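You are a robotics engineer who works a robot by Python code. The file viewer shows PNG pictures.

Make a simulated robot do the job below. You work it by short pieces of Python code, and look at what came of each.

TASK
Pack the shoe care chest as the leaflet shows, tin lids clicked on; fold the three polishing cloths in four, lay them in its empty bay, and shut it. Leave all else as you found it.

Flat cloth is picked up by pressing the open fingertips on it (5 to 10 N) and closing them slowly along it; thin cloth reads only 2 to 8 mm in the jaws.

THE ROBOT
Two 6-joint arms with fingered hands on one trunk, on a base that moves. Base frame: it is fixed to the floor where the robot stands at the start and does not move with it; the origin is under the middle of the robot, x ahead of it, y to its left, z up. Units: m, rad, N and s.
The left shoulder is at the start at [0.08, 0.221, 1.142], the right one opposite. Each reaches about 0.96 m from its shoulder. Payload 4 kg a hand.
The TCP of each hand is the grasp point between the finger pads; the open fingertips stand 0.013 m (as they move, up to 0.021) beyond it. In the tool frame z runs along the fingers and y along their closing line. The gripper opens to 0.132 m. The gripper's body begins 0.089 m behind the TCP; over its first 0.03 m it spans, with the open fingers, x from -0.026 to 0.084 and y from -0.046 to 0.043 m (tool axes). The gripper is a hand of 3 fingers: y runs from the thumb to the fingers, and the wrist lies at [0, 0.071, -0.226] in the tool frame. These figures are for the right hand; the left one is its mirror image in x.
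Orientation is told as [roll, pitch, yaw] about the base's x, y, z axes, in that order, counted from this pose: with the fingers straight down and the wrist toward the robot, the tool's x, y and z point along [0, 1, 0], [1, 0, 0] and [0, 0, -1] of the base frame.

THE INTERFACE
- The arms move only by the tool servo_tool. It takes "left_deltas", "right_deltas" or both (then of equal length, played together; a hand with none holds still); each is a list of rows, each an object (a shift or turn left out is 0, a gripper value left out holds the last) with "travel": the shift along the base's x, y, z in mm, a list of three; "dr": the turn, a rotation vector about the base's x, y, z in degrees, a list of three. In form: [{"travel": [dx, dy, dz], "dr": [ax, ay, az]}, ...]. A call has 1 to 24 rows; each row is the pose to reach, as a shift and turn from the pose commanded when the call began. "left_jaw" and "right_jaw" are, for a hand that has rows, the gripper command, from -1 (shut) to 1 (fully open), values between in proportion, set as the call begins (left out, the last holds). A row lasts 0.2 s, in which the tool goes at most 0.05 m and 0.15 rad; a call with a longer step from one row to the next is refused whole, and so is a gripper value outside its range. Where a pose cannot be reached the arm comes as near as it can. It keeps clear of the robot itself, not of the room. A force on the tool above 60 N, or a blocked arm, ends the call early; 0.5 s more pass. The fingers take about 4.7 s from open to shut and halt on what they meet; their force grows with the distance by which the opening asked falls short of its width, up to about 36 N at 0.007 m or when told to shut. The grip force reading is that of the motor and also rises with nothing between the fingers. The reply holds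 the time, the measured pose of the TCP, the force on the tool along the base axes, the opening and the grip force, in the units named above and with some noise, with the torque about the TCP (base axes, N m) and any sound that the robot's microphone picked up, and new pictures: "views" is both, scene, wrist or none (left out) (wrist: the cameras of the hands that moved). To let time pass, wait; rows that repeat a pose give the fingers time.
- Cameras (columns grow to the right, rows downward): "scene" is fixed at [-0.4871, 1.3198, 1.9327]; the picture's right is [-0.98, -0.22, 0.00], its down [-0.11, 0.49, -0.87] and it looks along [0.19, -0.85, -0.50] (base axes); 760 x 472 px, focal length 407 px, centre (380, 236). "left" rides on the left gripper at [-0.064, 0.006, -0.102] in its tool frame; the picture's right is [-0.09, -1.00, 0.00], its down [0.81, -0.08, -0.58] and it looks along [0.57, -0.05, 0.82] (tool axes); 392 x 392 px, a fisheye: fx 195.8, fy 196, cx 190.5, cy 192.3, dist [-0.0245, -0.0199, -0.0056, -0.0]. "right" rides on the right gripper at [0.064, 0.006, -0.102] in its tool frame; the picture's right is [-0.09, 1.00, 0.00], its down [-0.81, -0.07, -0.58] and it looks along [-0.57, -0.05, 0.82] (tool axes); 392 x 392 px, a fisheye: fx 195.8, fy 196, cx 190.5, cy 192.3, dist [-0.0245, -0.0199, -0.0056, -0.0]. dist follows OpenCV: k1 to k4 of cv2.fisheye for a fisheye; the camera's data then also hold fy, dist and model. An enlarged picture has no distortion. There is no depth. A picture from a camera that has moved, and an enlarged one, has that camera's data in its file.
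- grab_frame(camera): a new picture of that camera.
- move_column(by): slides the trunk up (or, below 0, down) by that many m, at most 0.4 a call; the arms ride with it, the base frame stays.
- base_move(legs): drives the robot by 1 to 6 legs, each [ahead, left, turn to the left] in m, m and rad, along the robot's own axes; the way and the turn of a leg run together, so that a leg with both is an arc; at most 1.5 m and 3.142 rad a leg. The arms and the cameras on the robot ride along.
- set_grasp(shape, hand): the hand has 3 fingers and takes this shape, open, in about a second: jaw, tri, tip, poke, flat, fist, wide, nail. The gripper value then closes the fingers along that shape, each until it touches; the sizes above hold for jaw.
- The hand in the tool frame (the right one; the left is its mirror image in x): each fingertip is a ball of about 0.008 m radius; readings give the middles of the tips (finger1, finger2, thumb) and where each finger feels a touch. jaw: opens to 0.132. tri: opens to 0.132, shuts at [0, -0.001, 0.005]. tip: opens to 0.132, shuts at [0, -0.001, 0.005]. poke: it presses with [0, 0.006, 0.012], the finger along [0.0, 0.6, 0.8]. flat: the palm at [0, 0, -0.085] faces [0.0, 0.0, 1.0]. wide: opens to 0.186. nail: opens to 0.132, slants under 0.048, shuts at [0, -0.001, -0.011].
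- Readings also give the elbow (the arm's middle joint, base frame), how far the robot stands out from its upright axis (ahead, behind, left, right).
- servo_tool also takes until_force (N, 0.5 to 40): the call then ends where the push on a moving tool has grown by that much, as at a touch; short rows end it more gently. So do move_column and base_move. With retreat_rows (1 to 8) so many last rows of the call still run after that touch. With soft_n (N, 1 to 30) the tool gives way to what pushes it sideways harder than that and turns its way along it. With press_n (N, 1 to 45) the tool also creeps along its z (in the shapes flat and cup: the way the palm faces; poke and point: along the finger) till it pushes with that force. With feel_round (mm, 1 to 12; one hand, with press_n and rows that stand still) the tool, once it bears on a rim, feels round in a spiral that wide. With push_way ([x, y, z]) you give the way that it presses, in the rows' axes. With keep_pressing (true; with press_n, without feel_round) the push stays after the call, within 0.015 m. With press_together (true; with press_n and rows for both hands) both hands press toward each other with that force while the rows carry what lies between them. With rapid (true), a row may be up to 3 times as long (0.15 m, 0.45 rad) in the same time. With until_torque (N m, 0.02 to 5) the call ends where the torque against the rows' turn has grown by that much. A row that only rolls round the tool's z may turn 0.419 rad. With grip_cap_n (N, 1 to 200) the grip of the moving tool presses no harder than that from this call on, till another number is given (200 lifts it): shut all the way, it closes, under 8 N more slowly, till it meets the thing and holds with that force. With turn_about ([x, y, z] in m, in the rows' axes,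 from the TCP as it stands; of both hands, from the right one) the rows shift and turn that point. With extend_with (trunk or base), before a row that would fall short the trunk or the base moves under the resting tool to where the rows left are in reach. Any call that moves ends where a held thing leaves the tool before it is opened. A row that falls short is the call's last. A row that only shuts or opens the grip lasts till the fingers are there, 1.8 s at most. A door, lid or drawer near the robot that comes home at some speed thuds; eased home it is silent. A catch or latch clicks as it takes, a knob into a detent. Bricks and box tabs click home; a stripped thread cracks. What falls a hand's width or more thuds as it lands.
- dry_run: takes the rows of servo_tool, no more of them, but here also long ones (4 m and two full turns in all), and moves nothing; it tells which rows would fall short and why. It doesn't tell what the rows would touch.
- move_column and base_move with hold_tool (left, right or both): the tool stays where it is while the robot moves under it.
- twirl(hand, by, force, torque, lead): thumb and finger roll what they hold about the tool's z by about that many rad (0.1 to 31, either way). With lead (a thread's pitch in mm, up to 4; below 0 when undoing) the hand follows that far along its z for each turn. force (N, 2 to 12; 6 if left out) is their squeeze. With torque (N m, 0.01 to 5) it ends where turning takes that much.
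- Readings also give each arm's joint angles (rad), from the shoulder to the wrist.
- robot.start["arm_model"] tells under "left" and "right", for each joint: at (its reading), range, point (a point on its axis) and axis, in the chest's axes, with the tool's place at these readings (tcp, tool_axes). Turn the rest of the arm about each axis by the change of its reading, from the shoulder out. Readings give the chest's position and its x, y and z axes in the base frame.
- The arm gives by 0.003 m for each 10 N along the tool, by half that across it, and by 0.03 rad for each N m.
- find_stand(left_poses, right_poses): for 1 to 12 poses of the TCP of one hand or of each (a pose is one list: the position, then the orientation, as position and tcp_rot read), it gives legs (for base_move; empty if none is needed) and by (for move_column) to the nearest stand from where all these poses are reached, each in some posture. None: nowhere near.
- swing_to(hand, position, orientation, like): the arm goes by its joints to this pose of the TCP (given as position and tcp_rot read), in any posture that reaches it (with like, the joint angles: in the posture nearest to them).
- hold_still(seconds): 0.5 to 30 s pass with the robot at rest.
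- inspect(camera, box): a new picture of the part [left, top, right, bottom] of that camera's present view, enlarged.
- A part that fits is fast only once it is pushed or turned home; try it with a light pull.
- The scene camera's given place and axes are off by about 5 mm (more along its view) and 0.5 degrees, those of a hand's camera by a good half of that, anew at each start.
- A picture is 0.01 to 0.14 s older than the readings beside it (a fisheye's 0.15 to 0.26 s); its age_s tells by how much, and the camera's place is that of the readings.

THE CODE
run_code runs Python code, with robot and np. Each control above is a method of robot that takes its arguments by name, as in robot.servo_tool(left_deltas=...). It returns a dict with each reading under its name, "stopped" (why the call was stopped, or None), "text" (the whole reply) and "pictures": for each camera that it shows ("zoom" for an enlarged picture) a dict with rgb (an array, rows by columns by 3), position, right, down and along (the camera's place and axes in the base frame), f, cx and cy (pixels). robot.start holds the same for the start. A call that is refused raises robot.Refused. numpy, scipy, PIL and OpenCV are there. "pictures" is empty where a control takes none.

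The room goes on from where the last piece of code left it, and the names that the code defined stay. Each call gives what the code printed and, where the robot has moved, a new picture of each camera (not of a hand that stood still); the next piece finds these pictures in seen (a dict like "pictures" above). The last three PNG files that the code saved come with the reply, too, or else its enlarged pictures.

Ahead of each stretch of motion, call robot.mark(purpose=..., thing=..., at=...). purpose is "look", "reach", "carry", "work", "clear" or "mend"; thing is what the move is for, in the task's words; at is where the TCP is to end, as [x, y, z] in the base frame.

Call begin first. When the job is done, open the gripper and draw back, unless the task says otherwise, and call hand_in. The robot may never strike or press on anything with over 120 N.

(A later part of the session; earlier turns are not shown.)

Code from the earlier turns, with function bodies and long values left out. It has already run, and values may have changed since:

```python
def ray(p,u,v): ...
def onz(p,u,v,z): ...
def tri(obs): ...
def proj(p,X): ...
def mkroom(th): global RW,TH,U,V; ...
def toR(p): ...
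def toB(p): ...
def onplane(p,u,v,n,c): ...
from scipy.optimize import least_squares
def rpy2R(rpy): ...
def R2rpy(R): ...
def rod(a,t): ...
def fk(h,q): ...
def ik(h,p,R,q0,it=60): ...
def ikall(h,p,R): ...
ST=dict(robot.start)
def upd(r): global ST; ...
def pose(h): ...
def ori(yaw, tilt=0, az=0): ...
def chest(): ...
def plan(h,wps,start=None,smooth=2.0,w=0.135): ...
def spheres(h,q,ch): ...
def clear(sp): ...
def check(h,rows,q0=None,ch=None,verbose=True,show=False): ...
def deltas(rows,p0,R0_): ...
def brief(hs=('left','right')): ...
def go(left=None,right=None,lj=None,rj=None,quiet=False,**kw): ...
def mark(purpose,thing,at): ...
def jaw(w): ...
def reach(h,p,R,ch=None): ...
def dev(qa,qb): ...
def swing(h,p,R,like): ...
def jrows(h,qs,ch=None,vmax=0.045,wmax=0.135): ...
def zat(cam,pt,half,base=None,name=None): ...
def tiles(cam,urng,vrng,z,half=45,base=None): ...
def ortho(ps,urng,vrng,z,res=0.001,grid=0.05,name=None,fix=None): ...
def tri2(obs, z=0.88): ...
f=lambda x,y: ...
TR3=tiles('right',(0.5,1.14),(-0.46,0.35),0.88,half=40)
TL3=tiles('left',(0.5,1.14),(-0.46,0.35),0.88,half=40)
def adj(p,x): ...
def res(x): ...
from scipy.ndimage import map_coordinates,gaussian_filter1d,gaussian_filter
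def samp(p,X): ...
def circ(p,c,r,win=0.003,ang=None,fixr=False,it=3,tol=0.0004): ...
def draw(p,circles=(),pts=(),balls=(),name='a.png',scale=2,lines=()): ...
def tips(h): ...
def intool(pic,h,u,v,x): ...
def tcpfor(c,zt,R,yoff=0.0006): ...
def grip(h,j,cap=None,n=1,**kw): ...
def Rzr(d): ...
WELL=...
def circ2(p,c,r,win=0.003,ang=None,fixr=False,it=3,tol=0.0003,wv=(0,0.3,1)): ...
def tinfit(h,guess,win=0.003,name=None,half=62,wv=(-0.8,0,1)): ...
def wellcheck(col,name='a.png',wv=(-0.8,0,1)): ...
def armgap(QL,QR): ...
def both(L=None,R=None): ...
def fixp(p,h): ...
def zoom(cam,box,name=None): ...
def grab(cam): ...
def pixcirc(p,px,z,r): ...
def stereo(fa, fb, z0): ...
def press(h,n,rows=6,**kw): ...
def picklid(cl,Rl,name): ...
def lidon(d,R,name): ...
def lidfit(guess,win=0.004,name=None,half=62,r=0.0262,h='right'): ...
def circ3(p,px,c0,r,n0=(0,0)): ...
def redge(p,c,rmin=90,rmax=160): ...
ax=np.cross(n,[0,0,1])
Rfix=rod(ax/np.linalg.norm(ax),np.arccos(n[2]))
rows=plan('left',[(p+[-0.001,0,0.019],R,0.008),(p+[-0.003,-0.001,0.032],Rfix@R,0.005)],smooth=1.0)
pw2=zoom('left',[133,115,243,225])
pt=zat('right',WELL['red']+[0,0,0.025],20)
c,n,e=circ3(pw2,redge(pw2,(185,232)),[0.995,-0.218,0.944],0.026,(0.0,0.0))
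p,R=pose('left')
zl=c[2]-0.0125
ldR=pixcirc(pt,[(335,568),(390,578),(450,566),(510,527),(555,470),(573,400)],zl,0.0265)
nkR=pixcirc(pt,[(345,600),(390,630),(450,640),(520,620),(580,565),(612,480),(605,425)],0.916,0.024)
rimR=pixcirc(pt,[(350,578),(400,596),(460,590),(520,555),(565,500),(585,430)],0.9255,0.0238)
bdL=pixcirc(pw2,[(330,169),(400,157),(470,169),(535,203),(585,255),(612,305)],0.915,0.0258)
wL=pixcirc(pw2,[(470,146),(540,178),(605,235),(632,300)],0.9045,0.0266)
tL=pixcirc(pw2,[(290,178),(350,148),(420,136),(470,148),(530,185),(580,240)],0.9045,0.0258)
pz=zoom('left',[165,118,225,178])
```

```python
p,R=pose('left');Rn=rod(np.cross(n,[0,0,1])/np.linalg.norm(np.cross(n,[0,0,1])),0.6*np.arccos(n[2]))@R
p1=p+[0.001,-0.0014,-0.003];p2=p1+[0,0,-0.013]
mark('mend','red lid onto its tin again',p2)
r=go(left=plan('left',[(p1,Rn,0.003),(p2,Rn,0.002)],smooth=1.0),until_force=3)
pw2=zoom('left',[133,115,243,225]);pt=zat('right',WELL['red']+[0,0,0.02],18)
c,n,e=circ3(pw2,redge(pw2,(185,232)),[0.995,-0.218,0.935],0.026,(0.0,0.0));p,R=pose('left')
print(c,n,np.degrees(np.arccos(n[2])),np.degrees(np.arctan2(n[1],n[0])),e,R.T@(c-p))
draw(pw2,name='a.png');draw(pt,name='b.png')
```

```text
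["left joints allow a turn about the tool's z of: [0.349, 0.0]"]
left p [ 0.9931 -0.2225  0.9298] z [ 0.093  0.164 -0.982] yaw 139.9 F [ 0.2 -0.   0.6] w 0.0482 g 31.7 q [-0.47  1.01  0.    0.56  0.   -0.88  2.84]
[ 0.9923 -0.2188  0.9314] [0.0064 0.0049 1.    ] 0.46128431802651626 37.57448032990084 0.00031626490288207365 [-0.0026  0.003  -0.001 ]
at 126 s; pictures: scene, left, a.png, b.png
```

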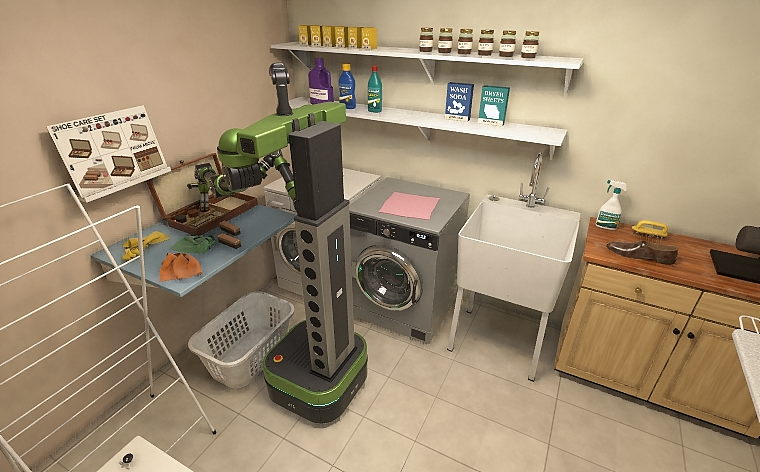

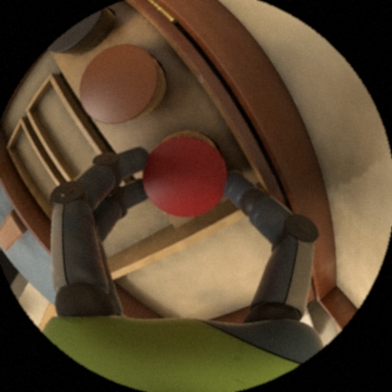

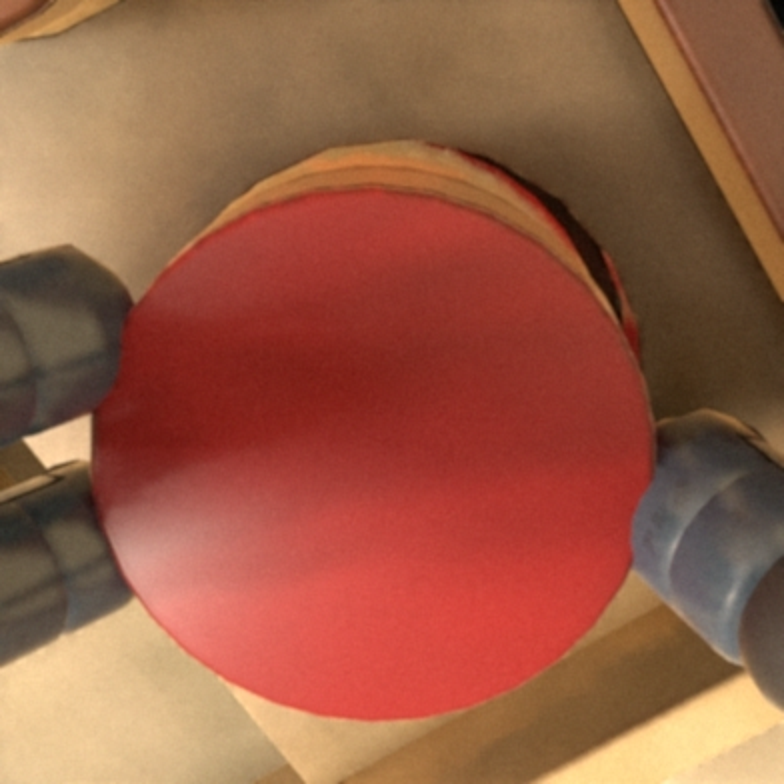

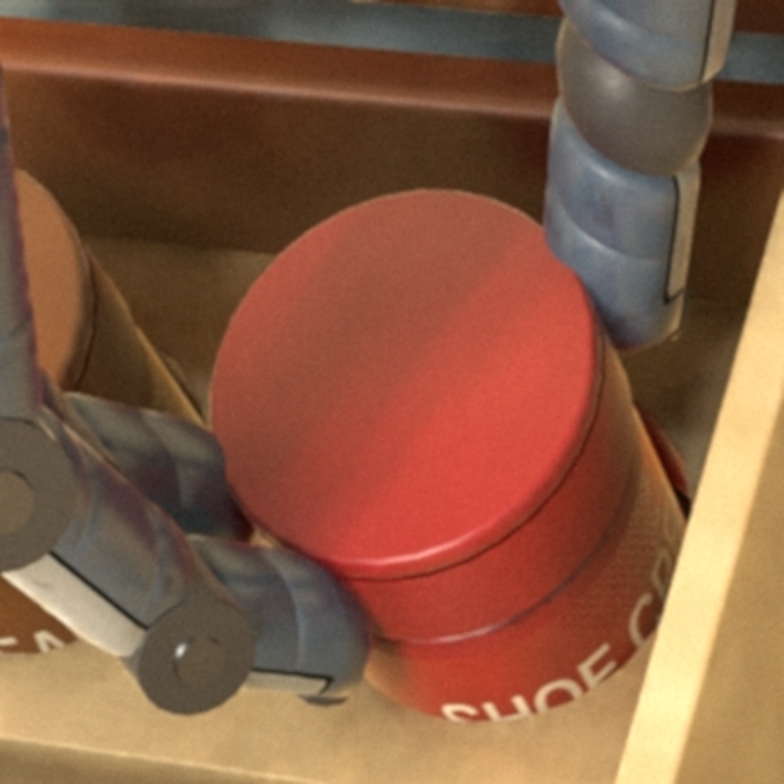

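```python
mark('work','press the red lid home',pose('left')[0]-[0,0,0.003])
r=press('left',32,rows=6,push_way=[0,0,-1])
pw2=zoom('left',[133,115,243,225]);pt=zat('right',WELL['red']+[0,0,0.02],18)
draw(pw2,name='a.png');draw(pt,name='b.png')
```

```text
None ['heard: snap'] t 127.5 [-1.8, 1.21, 16.69]
left p [ 0.9929 -0.2237  0.9179] z [ 0.088  0.166 -0.982] yaw 139.9 F [-2.8  0.1 18. ] w 0.0469 g 31.9 q [-0.47  1.07  0.    0.39  0.   -0.79  2.84]
at 127 s; pictures: scene, left, a.png, b.png
```

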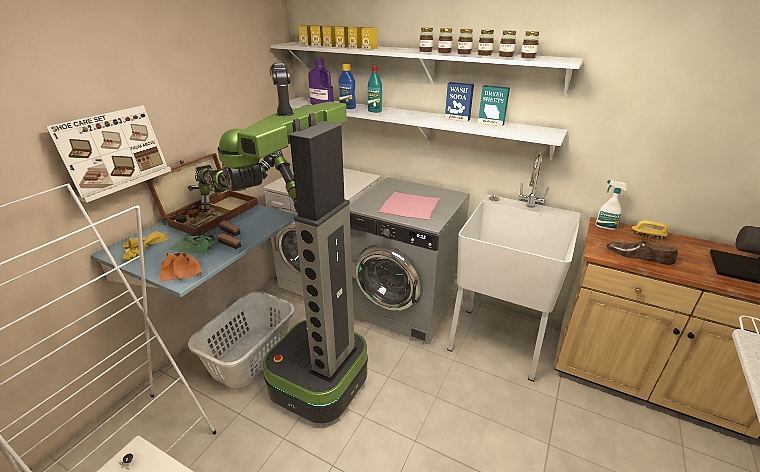

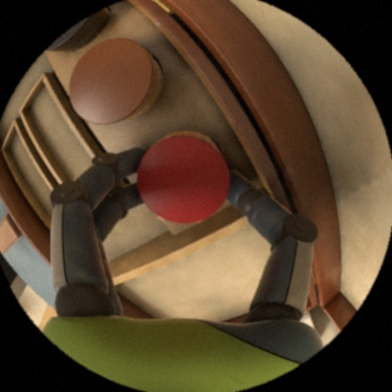

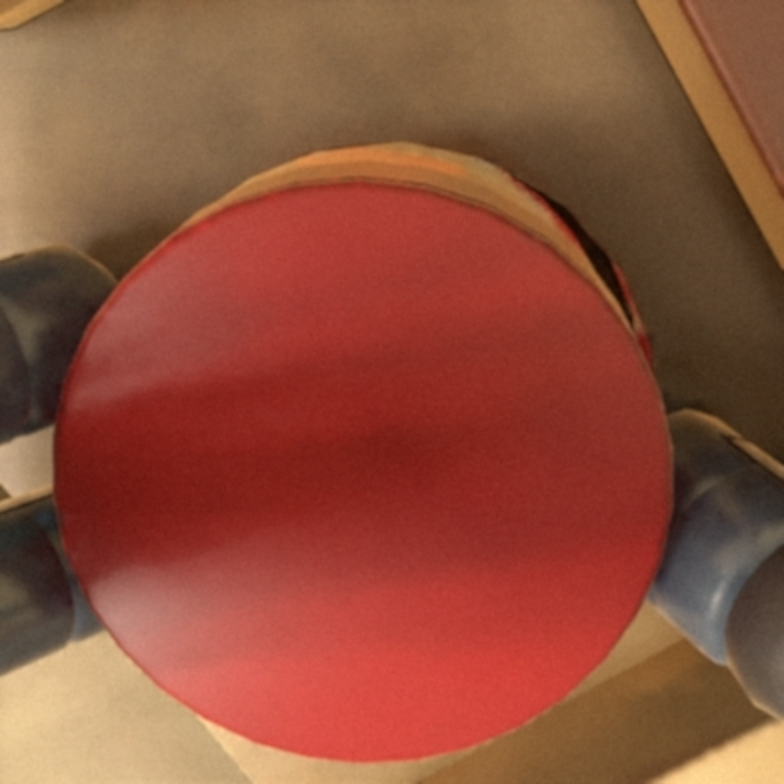

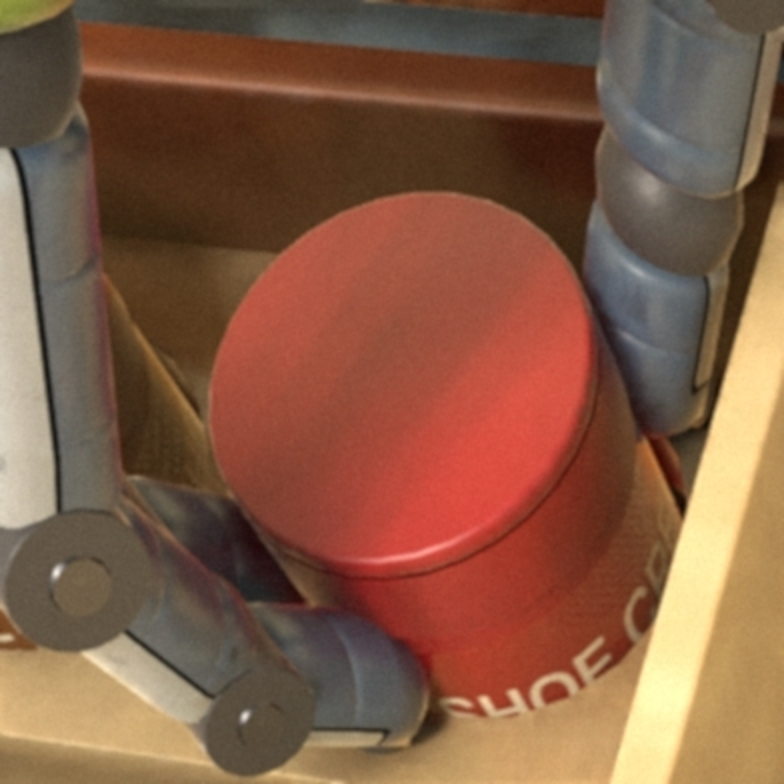

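```python
ortho(TR3,(0.54,0.82),(-0.20,0.04),0.918,res=0.0004,name='a.png',grid=0.02);ortho(TL3,(0.54,0.82),(-0.20,0.04),0.918,res=0.0004,name='b.png',grid=0.02)
CH=chest()
for p,y in (([0.72,-0.135,0.915],175),([0.72,-0.135,0.97],175),([0.625,-0.035,0.915],178),([0.625,-0.035,0.97],178),([0.918,-0.142,0.925],90),([0.918,-0.142,0.975],90),([0.86,-0.142,0.925],90),([0.86,-0.142,0.975],90)):
    reach('right',p,ori(y))
for p,y in (([0.86,-0.142,0.925],90),([0.86,-0.142,0.975],90)):
    reach('right',p,ori(y,10,0))
```

```text
right [ 0.72  -0.135  0.915] [-0.57  0.15  0.    1.96 -0.4  -1.53 -2.59] [('hand-chest', 0.103), ('hand-table', 0.115), ('upper-table', 0.122)]
right [ 0.72  -0.135  0.97 ] [-0.57  0.22  0.    2.04 -0.4  -1.67 -2.66] [('upper-table', 0.111), ('fore-table', 0.13), ('hand-chest', 0.148)]
right [ 0.625 -0.035  0.915] [-0.9   0.14  0.    1.98 -0.54 -1.64 -2.38] [('hand-table', 0.115), ('upper-table', 0.14), ('fore-table', 0.145)]
right [ 0.625 -0.035  0.97 ] [-0.9   0.21  0.    2.06 -0.55 -1.78 -2.46] [('upper-table', 0.132), ('fore-table', 0.15), ('hand-table', 0.17)]
right [ 0.918 -0.142  0.925] [-0.42  0.96  0.    0.64 -0.66 -1.86 -1.26] [('wrist-shelf', 0.026), ('wrist-leaf', 0.05), ('hand-shelf', 0.069)]
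right [ 0.918 -0.142  0.975] [-0.42  0.96  0.    0.79 -0.69 -1.98 -1.36] [('wrist-shelf', 0.029), ('hand-shelf', 0.044), ('wrist-leaf', 0.047)]
right [0.86, -0.142, 0.925] unreachable
right [0.86, -0.142, 0.975] unreachable
right [ 0.86  -0.142  0.925] [-0.49  0.61  0.    1.27 -0.76 -1.99 -1.3 ] [('hand-chest', 0.075), ('hand-table', 0.115), ('wrist-shelf', 0.127)]
right [0.86, -0.142, 0.975] unreachable
at 127 s; pictures: a.png, b.png
```

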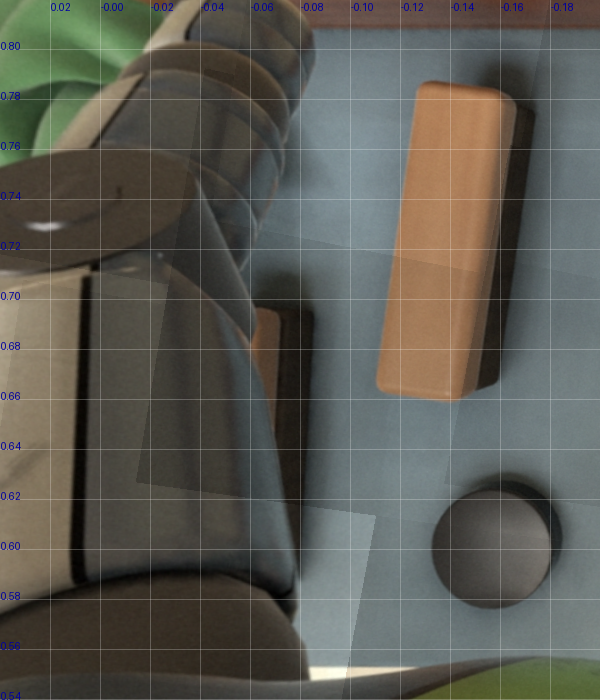

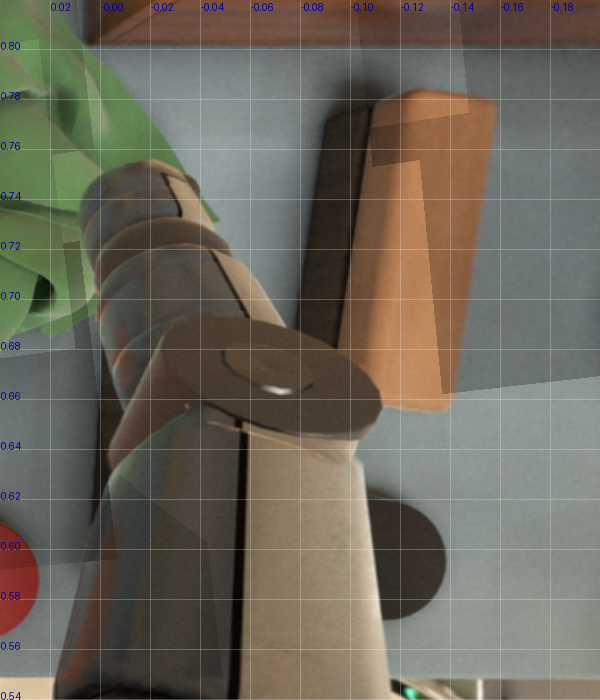

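```python
p,R=pose('left')
mark('clear','red tin with its lid',p+[0,0,0.075])
r=go(left=plan('left',[(p+[0,0,0.011],R,0.006)],smooth=1.0))
r=grip('left',jaw(0.059))
r=upd(robot.move_column(by=0.07));print(r['stopped'],chest()[0]);brief()
CH=chest()
for p,y in (([0.918,-0.142,0.925],90),([0.918,-0.142,0.975],90),([0.86,-0.142,0.925],90),([0.86,-0.142,0.975],90)):
    reach('right',p,ori(y,13,0))
so=reach('right',[0.722,-0.135,0.965],ori(173,13,83))
zat('right',WELL['brown']+[0,0,0.02],40,name='b.png');
```

```text
["left joints allow a turn about the tool's z of: [0.175, 0.0]"]
left p [ 0.9928 -0.2234  0.9188] z [ 0.09   0.165 -0.982] yaw 139.9 F [-0.7 -2.5  1.6] w 0.0469 g 32.5 q [-0.47  1.03  0.    0.49  0.   -0.84  2.84]
None [] t 130.0 tips [[-0.0117, 0.0382, 0.0056], [0.0122, 0.039, 0.0049], [0.0001, -0.0371, 0.006]]
left p [ 0.9932 -0.2221  0.9204] z [ 0.099  0.16  -0.982] yaw 139.9 F [-1.4  0.8  3.5] w 0.0592 g 0.0 q [-0.47  1.01  0.    0.52  0.   -0.84  2.84]
None [ 0.2324 -0.1268  1.4319]
left p [ 0.9928 -0.2223  0.9867] z [ 0.093  0.164 -0.982] yaw 139.9 F [ 0.7 -0.4 -1. ] w 0.0594 g 0.0 q [-0.47  1.02  0.    0.5   0.   -0.83  2.84]
right p [ 0.8009 -0.3813  1.0992] z [ 0.627  0.235 -0.743] yaw -73.5 F [-2.8 -0.8 -1.1] w 0.0589 g 0.0 q [ 0.39  0.2   0.    2.07  1.15 -1.94  1.27]
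right [ 0.918 -0.142  0.925] [-0.46  0.74  0.    0.84 -0.72 -1.71 -1.08] [('hand-chest', 0.063), ('wrist-shelf', 0.077), ('wrist-leaf', 0.099)]
right [ 0.918 -0.142  0.975] [-0.46  0.73  0.    0.99 -0.74 -1.82 -1.18] [('wrist-shelf', 0.078), ('hand-shelf', 0.082), ('wrist-leaf', 0.096)]
right [ 0.86  -0.142  0.925] [-0.51  0.55  0.    1.17 -0.74 -1.84 -1.15] [('hand-chest', 0.073), ('hand-table', 0.111), ('wrist-shelf', 0.136)]
right [ 0.86  -0.142  0.975] [-0.51  0.56  0.    1.29 -0.77 -1.94 -1.24] [('hand-chest', 0.12), ('wrist-shelf', 0.138), ('hand-shelf', 0.139)]
right [ 0.722 -0.135  0.965] [-0.47  0.05  0.    2.   -0.22 -1.36 -2.5 ] [('hand-chest', 0.142), ('hand-table', 0.151), ('upper-table', 0.183)]
at 131 s; pictures: scene, right, left, b.png
```

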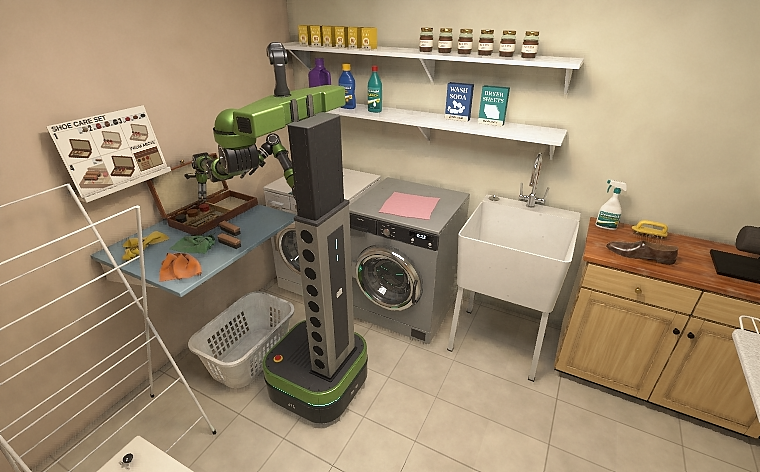

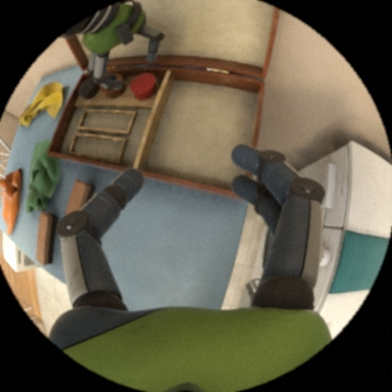

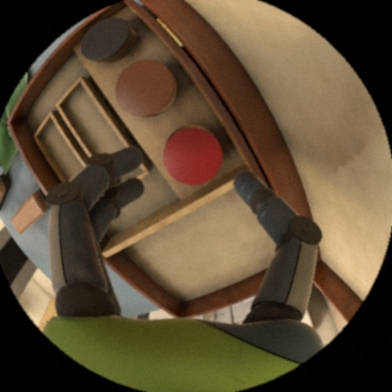

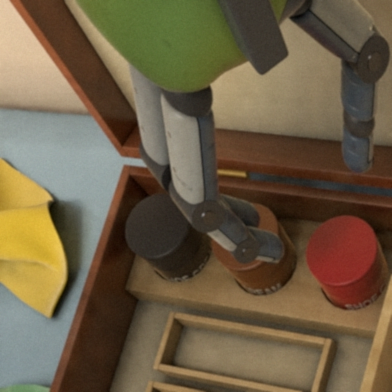

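```python
TRs=tiles('right',(0.82,0.96),(-0.24,-0.05),0.90,half=28);TLs=tiles('left',(0.82,0.96),(-0.24,-0.05),0.90,half=35)
ortho(TRs,(0.81,0.97),(-0.25,-0.03),0.902,res=0.00025,name='a.png',grid=0.02);ortho(TLs,(0.81,0.97),(-0.25,-0.03),0.902,res=0.00025,name='b.png',grid=0.02)
p,R=pose('left')
Lr=plan('left',[([0.94,-0.12,1.0],ori(125,22,10)),([0.87,0.15,1.05],ori(70,48,-22))])
q0=np.array(ST['right_joint angles']);q1=so[0]
qm=(q0+q1)/2+np.array([0.12,-0.05,0,0.05,0,0,0])
Rr,Q=jrows('right',[q0,qm,q1],wmax=0.14)
print(len(Rr));print(np.array([x[0] for x in Rr[::3]]))
g=both(Lr,Rr)
assert g>0.05
mark('reach','far brush',Rr[-1][0])
r=go(left=Lr,right=Rr+[Rr[-1]],rj=1)
TRb=tiles('right',(0.64,0.80),(-0.17,-0.10),0.915,half=45)
ortho(TRb,(0.62,0.82),(-0.22,-0.05),0.916,res=0.00025,name='c.png',grid=0.02);
```

```text
32
[[ 0.8046 -0.3778  1.1013]
 [ 0.8353 -0.3583  1.1086]
 [ 0.8514 -0.3304  1.1166]
 [ 0.8536 -0.296   1.1191]
 [ 0.8443 -0.2581  1.1122]
 [ 0.8269 -0.215   1.0956]
 [ 0.8036 -0.1732  1.0713]
 [ 0.7771 -0.1434  1.0417]
 [ 0.7523 -0.1282  1.0113]
 [ 0.7333 -0.1261  0.9848]
 [ 0.7228 -0.1333  0.9669]]
left rows 13 ikerr 0.0000 margin 0.18 (5, 12) dq 0.35 qend [ 0.41  0.29  0.    1.73  1.11 -1.83  0.92] [('hand-clid3', 0.034, 0), ('hand-clid2', 0.041, 0), ('hand-shelf', 0.052, 2)]
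right rows 32 ikerr 0.0000 margin 0.07 (5, 0) dq 0.15 qend [-0.47  0.05  0.    2.   -0.22 -1.36 -2.5 ] [('hand-chest', 0.141, 29), ('hand-table', 0.143, 27), ('upper-table', 0.162, 0)]
arm gap 0.121 ('wrist', 'fing', 0)
["left joints allow a turn about the tool's z of: [0.349, -1.92]", "right joints allow a turn about the tool's z of: [1.047, -0.349]"]
left p [0.8705 0.1506 1.0517] z [ 0.69  -0.278 -0.669] yaw 69.5 F [ 0.7  1.3 -1.4] w 0.0594 g 0.1 q [ 0.41  0.29  0.    1.75  1.12 -1.83  0.94]
right p [ 0.7213 -0.1335  0.966 ] z [ 0.027  0.22  -0.975] yaw 173.0 F [-0.4 -0.6  0.1] w 0.1318 g 0.0 q [-0.48  0.05  0.    2.01 -0.22 -1.36 -2.5 ]
at 140 s; pictures: scene, right, left, a.png, b.png, c.png
```

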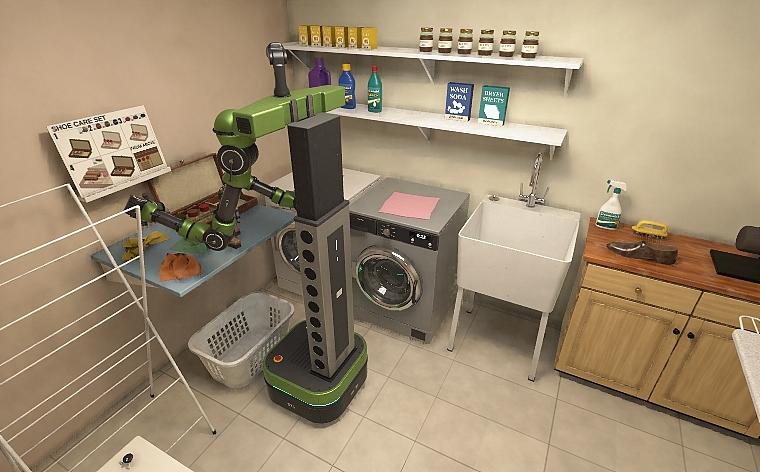

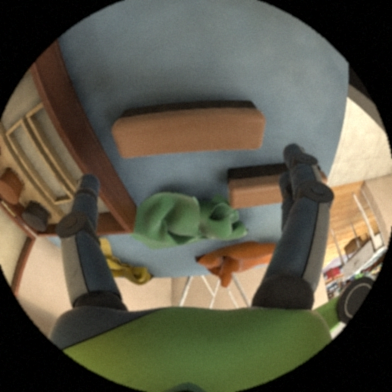

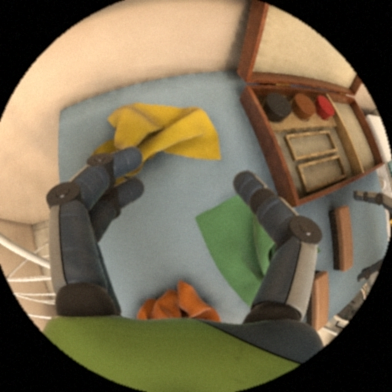

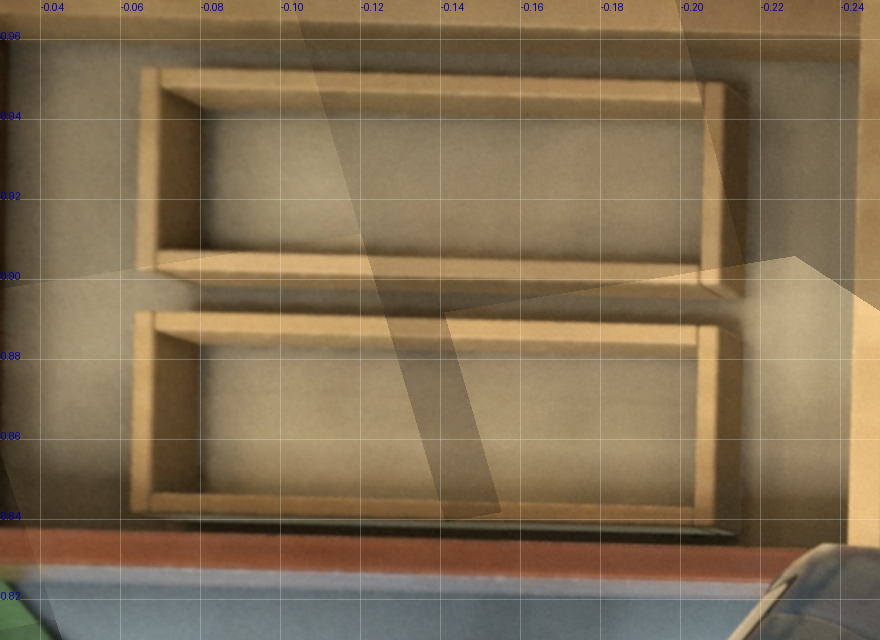

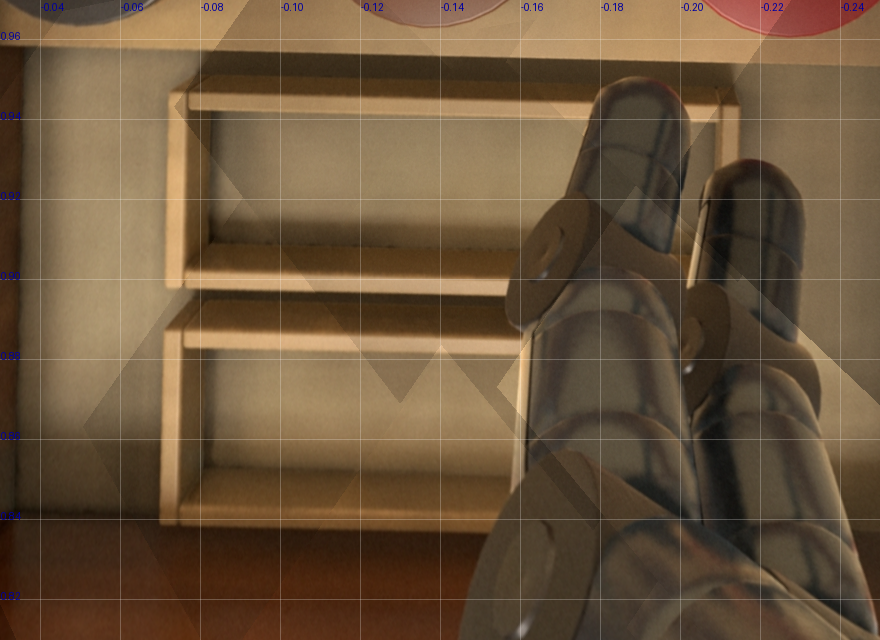

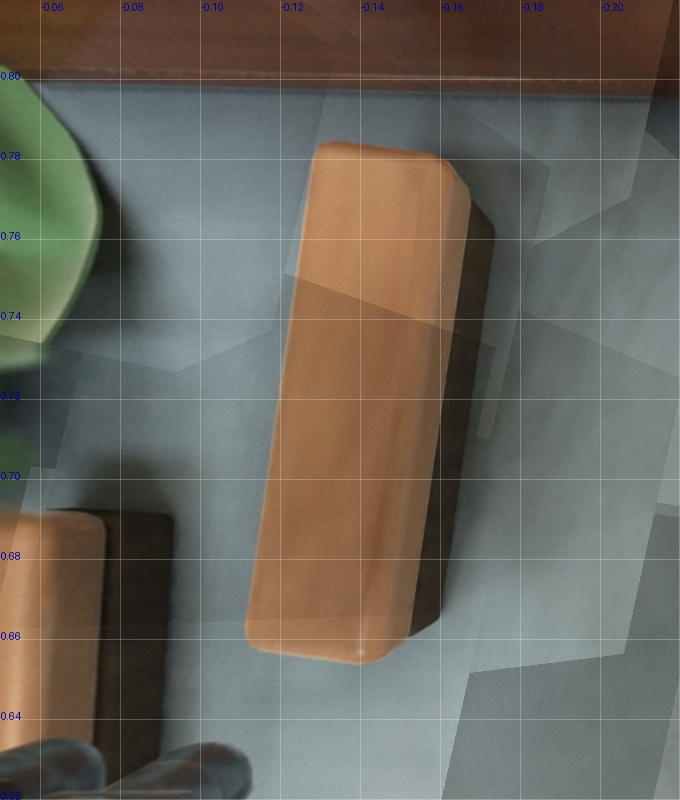

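```python
Rb=ori(172,13,82);pg=tcpfor([0.719,-0.1365],0.9095,Rb,yoff=-0.0005)
mark('reach','far brush',pg)
r=go(right=plan('right',[(pg+[0,0,0.02],Rb,0.014),(pg,Rb,0.005)],smooth=1.0),until_force=4)
zoom('right',[50,100,340,260],'a.png')
if not r['stopped']:
    mark('work','grip the far brush',pg)
    r=grip('right',-1,cap=14);print(ST['right_touch'])
    pz=zoom('right',[60,90,330,270]);draw(pz,balls=tips('right'),name='b.png');zat('left',pg,35,name='c.png')
```

```text
["right joints allow a turn about the tool's z of: [1.222, -0.349]"]
right p [ 0.718  -0.1382  0.9138] z [ 0.025  0.227 -0.974] yaw 172.0 F [-0.9  0.   2.4] w 0.1315 g 0.1 q [-0.46 -0.    0.    1.92 -0.23 -1.22 -2.46]
None [] t 144.2 tips [[0.0116, 0.0736, 0.0049], [-0.0119, 0.0732, 0.0061], [0.0, -0.0729, 0.0051]]
right p [ 0.7183 -0.1383  0.9144] z [ 0.028  0.226 -0.974] yaw 172.0 F [-0.8 -0.1  3. ] w 0.1312 g 13.9 q [-0.46 -0.    0.    1.92 -0.23 -1.22 -2.45]
[[0.0117, 0.0661, -0.008], [-0.0113, 0.066, -0.0035], [0.0001, -0.0642, -0.006]]
at 144 s; pictures: scene, right, a.png, b.png, c.png
```

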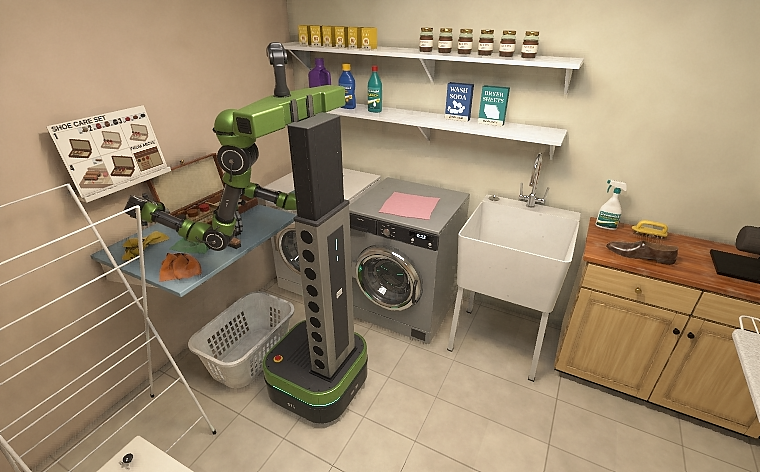

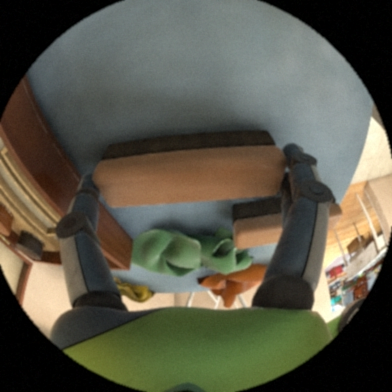

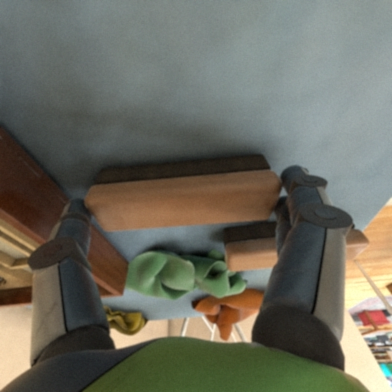

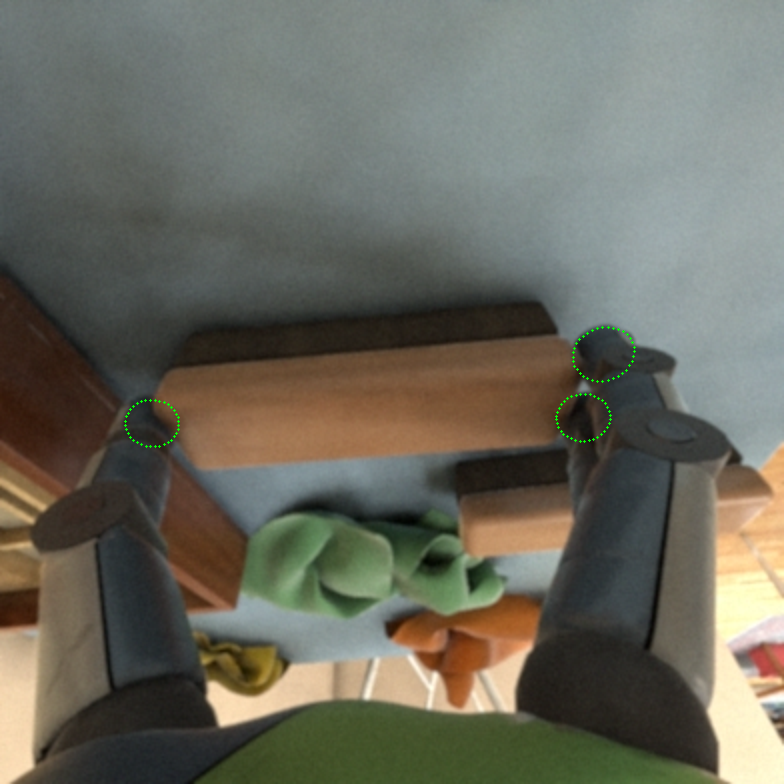

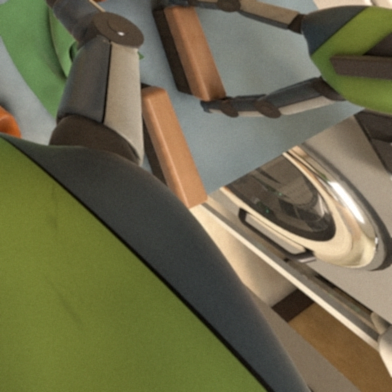

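```python
def P2(p,u,v,z,s=2): return toR(onz(p,u/s,v/s,z))
a=P2(pz,197,330,0.8805);b=P2(pz,540,302,0.8805);print(a,b,np.linalg.norm(a-b),np.degrees(np.arctan2(*(b-a)[[1,0]])))
print(P2(pz,200,468,0.92),P2(pz,550,443,0.92))
p,R=pose('right');d=(b-a)/np.linalg.norm(b-a);nrm=np.array([d[1],-d[0],0])
bc=(a+b)/2+0.0165*nrm;print(bc);br_t=R.T@(bc-p);ax_t=R.T@d;eA=R.T@(a-p);eB=R.T@(b-p)
yaw0=np.degrees(np.arctan2(d[1],d[0]))%360
SL=dict(back=np.array([0.9228,-0.141]),front=np.array([0.8622,-0.140]));SLY=88.6
R2=Rzr(SLY-yaw0)@R
ph=np.r_[SL['back'],0.914]-R2@br_t
rows=plan('right',[(p+[0,0,0.062],R,0.03),([0.80,-0.14,0.982],Rzr((SLY-yaw0)*0.6)@R),([ph[0]-0.005,ph[1],0.976],R2,0.035),(ph,R2,0.015)])
q,e,mm,Q=check('right',rows);both(None,rows)
assert e<1e-3
mark('carry','far brush to the back slot',ph)
r=go(right=rows+[rows[-1]])
p,R=pose('right')
def rect(c,yaw,L_,W_,z):
    d=np.array([np.cos(np.radians(yaw)),np.sin(np.radians(yaw)),0]);n=np.array([d[1],-d[0],0]);c=np.r_[c[:2],z]
    P=[c+d*L_/2*i+n*W_/2*j for i,j in((1,1),(1,-1),(-1,-1),(-1,1))];return [(P[i],P[(i+1)%4]) for i in range(4)]
pz=zoom('right',[85,85,295,215]);bb=p+R@br_t
draw(pz,lines=rect(SL['back'],SLY,0.133,0.041,0.902)+[(p+R@eA,p+R@eB)],name='a.png')
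pt=zat('left',np.r_[SL['back'],0.92],40);draw(pt,lines=rect(SL['back'],SLY,0.133,0.041,0.902)+rect(bb,SLY,0.122,0.033,bb[2]),name='b.png')
```

```text
[ 0.7737 -0.1617  0.8805] [ 0.6546 -0.1432  0.8805] 0.12051444137521906 171.16817458006375
[ 0.7784 -0.1329  0.92  ] [ 0.661  -0.1155  0.92  ]
[ 0.7167 -0.1362  0.8805]
right rows 17 ikerr 0.0000 margin 0.19 (5, 13) dq 0.17 qend [-0.45  0.74  0.    0.9  -0.72 -1.75 -1.12] [('wrist-shelf', 0.074, 16), ('hand-chest', 0.085, 16), ('hand-shelf', 0.086, 14)]
right rows 17 ikerr 0.0000 margin 0.19 (5, 13) dq 0.17 qend [-0.45  0.74  0.    0.9  -0.72 -1.75 -1.12] [('wrist-shelf', 0.074, 16), ('hand-chest', 0.085, 16), ('hand-shelf', 0.086, 14)]
arm gap 0.134 ('fing', 'wrist', 16)
["right joints allow a turn about the tool's z of: [4.189, -1.745]"]
right p [ 0.9209 -0.1426  0.9478] z [ 0.227 -0.007 -0.974] yaw 89.5 F [-0.9  0.5 -1.2] w 0.129 g 13.7 q [-0.46  0.73  0.    0.93 -0.73 -1.77 -1.13]
at 149 s; pictures: scene, right, a.png, b.png
```

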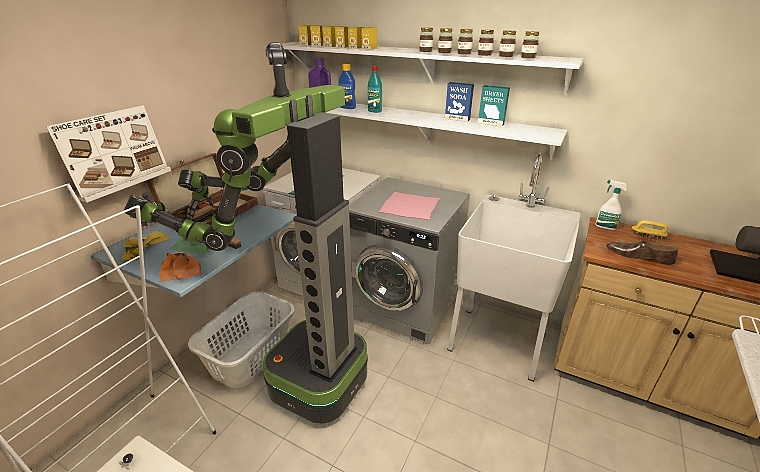

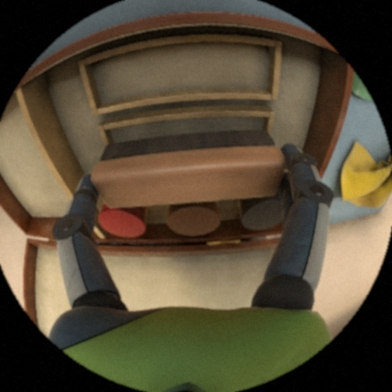

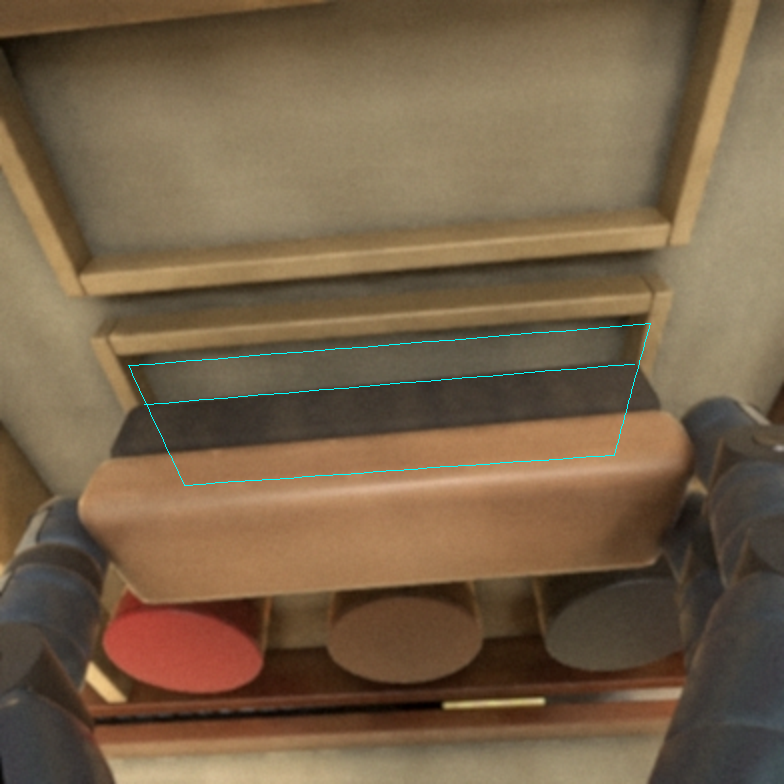

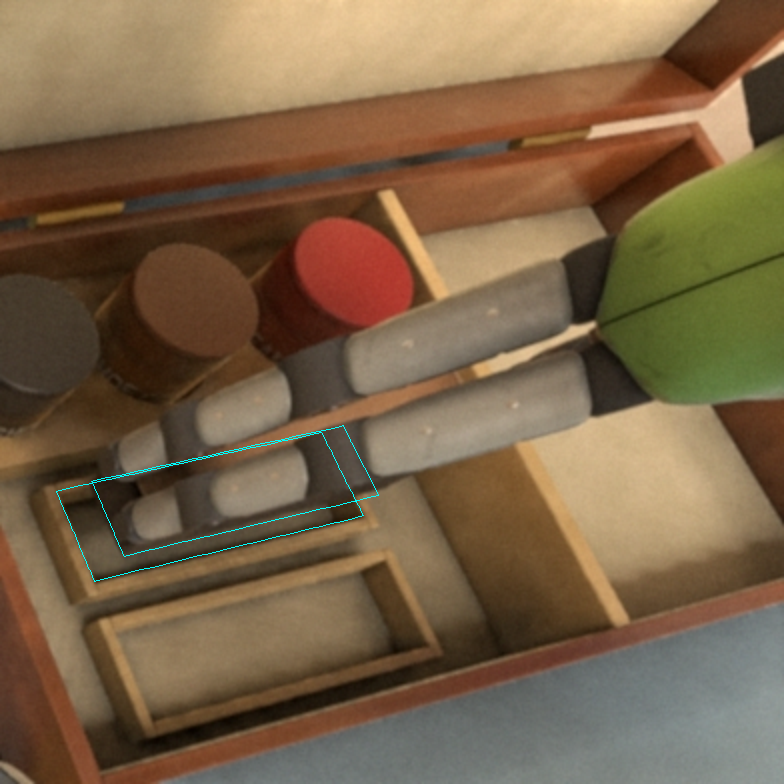

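```python
for z in (0.902,0.904):
    a=P2(pz,117,355,z);b=P2(pz,650,311,z);print(z,a,b,np.linalg.norm(a-b),np.degrees(np.arctan2(*(b-a)[[1,0]])),(a+b)/2)
    a2=P2(pz,91,260,z);b2=P2(pz,657,208,z);print('  front slot far edge',(a2+b2)/2,np.linalg.norm(a2-b2))
a=P2(pz,117,355,0.903);b=P2(pz,650,311,0.903);sy=np.degrees(np.arctan2(*(b-a)[[1,0]]))
sc=(a+b)/2+0.0205*np.array([1,-0.025,0]);print(sc,bb)
SL['back']=sc[:2];SL['front']=sc[:2]+[-0.0605,0.0015]
p,R=pose('right');d=np.r_[(sc-bb)[:2],0];print(d)
ay=np.degrees(np.arctan2(*(R@ax_t)[[1,0]]));Rn=Rzr(0.5*(sy+SLY)-ay)@R
p1=p+d+[0,0,-0.006];p2=p1+[0,0,-0.024]
mark('carry','far brush into the back slot',p2)
r=go(right=plan('right',[(p1,Rn,0.004),(p2,Rn,0.005)],smooth=1.0),until_force=4)
p,R=pose('right');print('brush bottom',p+R@br_t)
zoom('right',[85,85,295,215],'a.png');zat('left',np.r_[SL['back'],0.92],40,name='b.png');
```

```text
0.902 [ 0.8975 -0.2085  0.902 ] [ 0.9006 -0.0748  0.902 ] 0.1337339618507812 88.68135210494928 [ 0.899  -0.1417  0.902 ]
  front slot far edge [ 0.8764 -0.1412  0.902 ] 0.12500606982848333
0.904 [ 0.8965 -0.2074  0.904 ] [ 0.8996 -0.0757  0.904 ] 0.13174900545834203 88.68135210494931 [ 0.8981 -0.1416  0.904 ]
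  front slot far edge [ 0.8757 -0.1411  0.904 ] 0.12315065783017137
[ 0.9191 -0.1421  0.903 ] [ 0.9228 -0.1411  0.9139]
[-0.0037 -0.0011  0.    ]
STOPPED: stopped in row 8 (right hand): the force on the tool changed by as much as was asked; the commanded pose now lies on the row's line, as far along as the tool got
["right joints allow a turn about the tool's z of: [4.189, -1.745]", "stopped in row 8 (right hand): the force on the tool changed by as much as was asked; the commanded pose now lies on the row's line, as far along as the tool got"]
right p [ 0.9174 -0.1433  0.9243] z [ 0.227 -0.002 -0.974] yaw 89.5 F [-1.  -0.6  0.2] w 0.129 g 13.9 q [-0.46  0.72  0.    0.88 -0.72 -1.72 -1.09]
brush bottom [ 0.9192 -0.1416  0.8904]
at 151 s; pictures: scene, right, a.png, b.png
```

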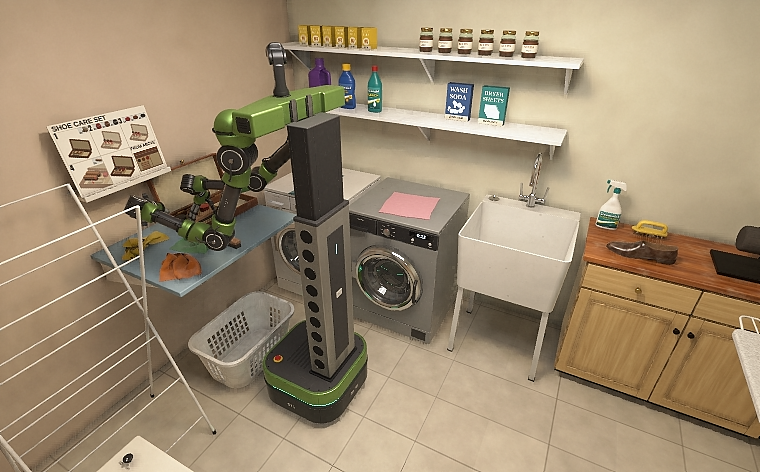

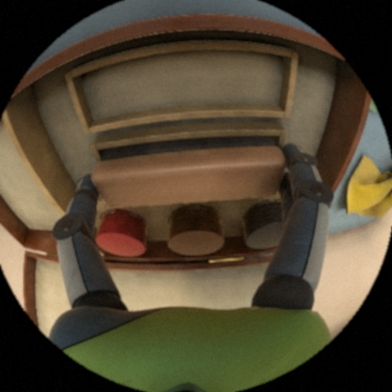

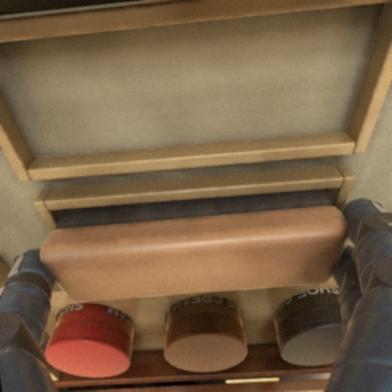

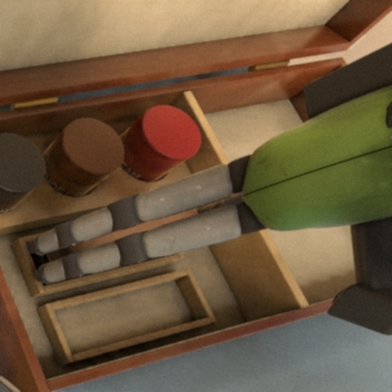

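```python
p,R=pose('right')
mark('clear','brush in the back slot',p+[0,0,0.04])
r=grip('right',1);print(ST['right_touch'])
p,R=pose('right')
r=go(right=plan('right',[(p+[0,0,0.018],R,0.006),(p+[0,0,0.04],R,0.014)],smooth=1.0));print(ST['right_touch'])
zat('left',np.r_[SL['back'],0.92],40,name='b.png');
```

```text
None [] t 151.7 tips [[0.0122, 0.0751, 0.0059], [-0.0122, 0.0742, 0.0046], [-0.0006, -0.0759, 0.0029]]
right p [ 0.9169 -0.1435  0.9244] z [ 0.227 -0.005 -0.974] yaw 89.5 F [-1.2 -0.2 -0.5] w 0.1307 g 0.1 q [-0.46  0.72  0.    0.88 -0.72 -1.72 -1.09]
[[0.0117, 0.0651, -0.0079], [-0.0107, 0.0649, -0.003], [0.001, -0.0654, -0.0051]]
["right joints allow a turn about the tool's z of: [0.524, -1.745]"]
right p [ 0.9169 -0.1433  0.9639] z [ 0.227 -0.007 -0.974] yaw 89.5 F [-0.5 -0.4 -0.9] w 0.132 g 0.2 q [-0.46  0.72  0.    1.   -0.74 -1.81 -1.17]
[[0.0117, 0.0651, -0.0079], [-0.0107, 0.0649, -0.003], [0.001, -0.0654, -0.0051]]
at 153 s; pictures: scene, right, b.png
```

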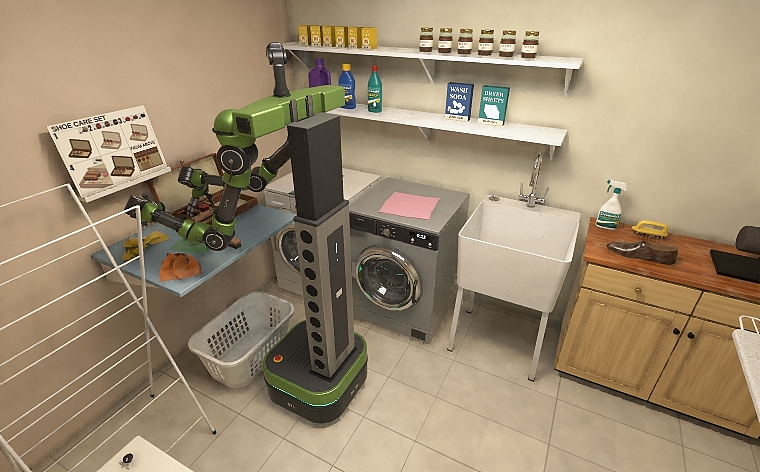

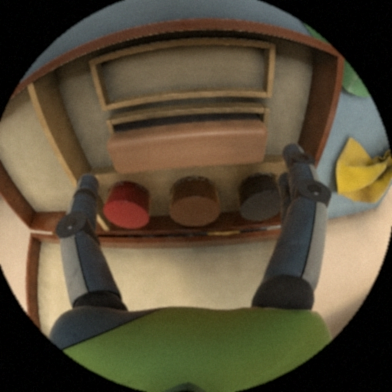

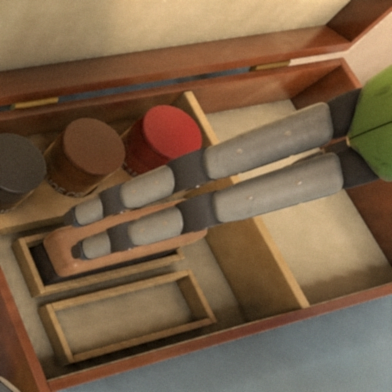

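```python
def upd(r):
    for k in ('left_touch','right_touch','left_mean force','right_mean force'): ST[k]=None
    for k,v in r.items():
        if k not in('pictures',): ST[k]=v
    return r
Rb=ori(178,13,88);phov=np.array([0.628,-0.04,0.958])
rows=plan('right',[([0.88,-0.135,0.985],None),([0.66,-0.05,0.985],Rb),(phov,Rb,0.025)])
both(None,rows)
mark('reach','near brush',phov)
r=go(right=rows+[rows[-1]])
pz=zoom('right',[85,70,295,200]);draw(pz,name='a.png')
TRb=tiles('right',(0.55,0.71),(-0.07,-0.0),0.915,half=45)
ortho(TRb,(0.53,0.73),(-0.12,0.05),0.919,res=0.00025,name='c.png',grid=0.02);print(toR(pz['position']))
```

```text
right rows 17 ikerr 0.0000 margin 0.11 (5, 2) dq 0.15 qend [-0.81 -0.01  0.    2.05 -0.37 -1.41 -2.28] [('wrist-shelf', 0.089, 0), ('hand-shelf', 0.094, 0), ('wrist-leaf', 0.107, 0)]
arm gap 0.134 ('upper', 'wrist', 16)
["right joints allow a turn about the tool's z of: [0.873, -0.524]"]
right p [ 0.6285 -0.0408  0.9586] z [ 0.001  0.223 -0.975] yaw 177.9 F [-0.5  0.1 -0.1] w 0.1314 g 0.0 q [-0.81 -0.01  0.    2.06 -0.37 -1.42 -2.28]
[ 0.6182 -0.129   1.0481]
at 157 s; pictures: scene, right, a.png, c.png
```

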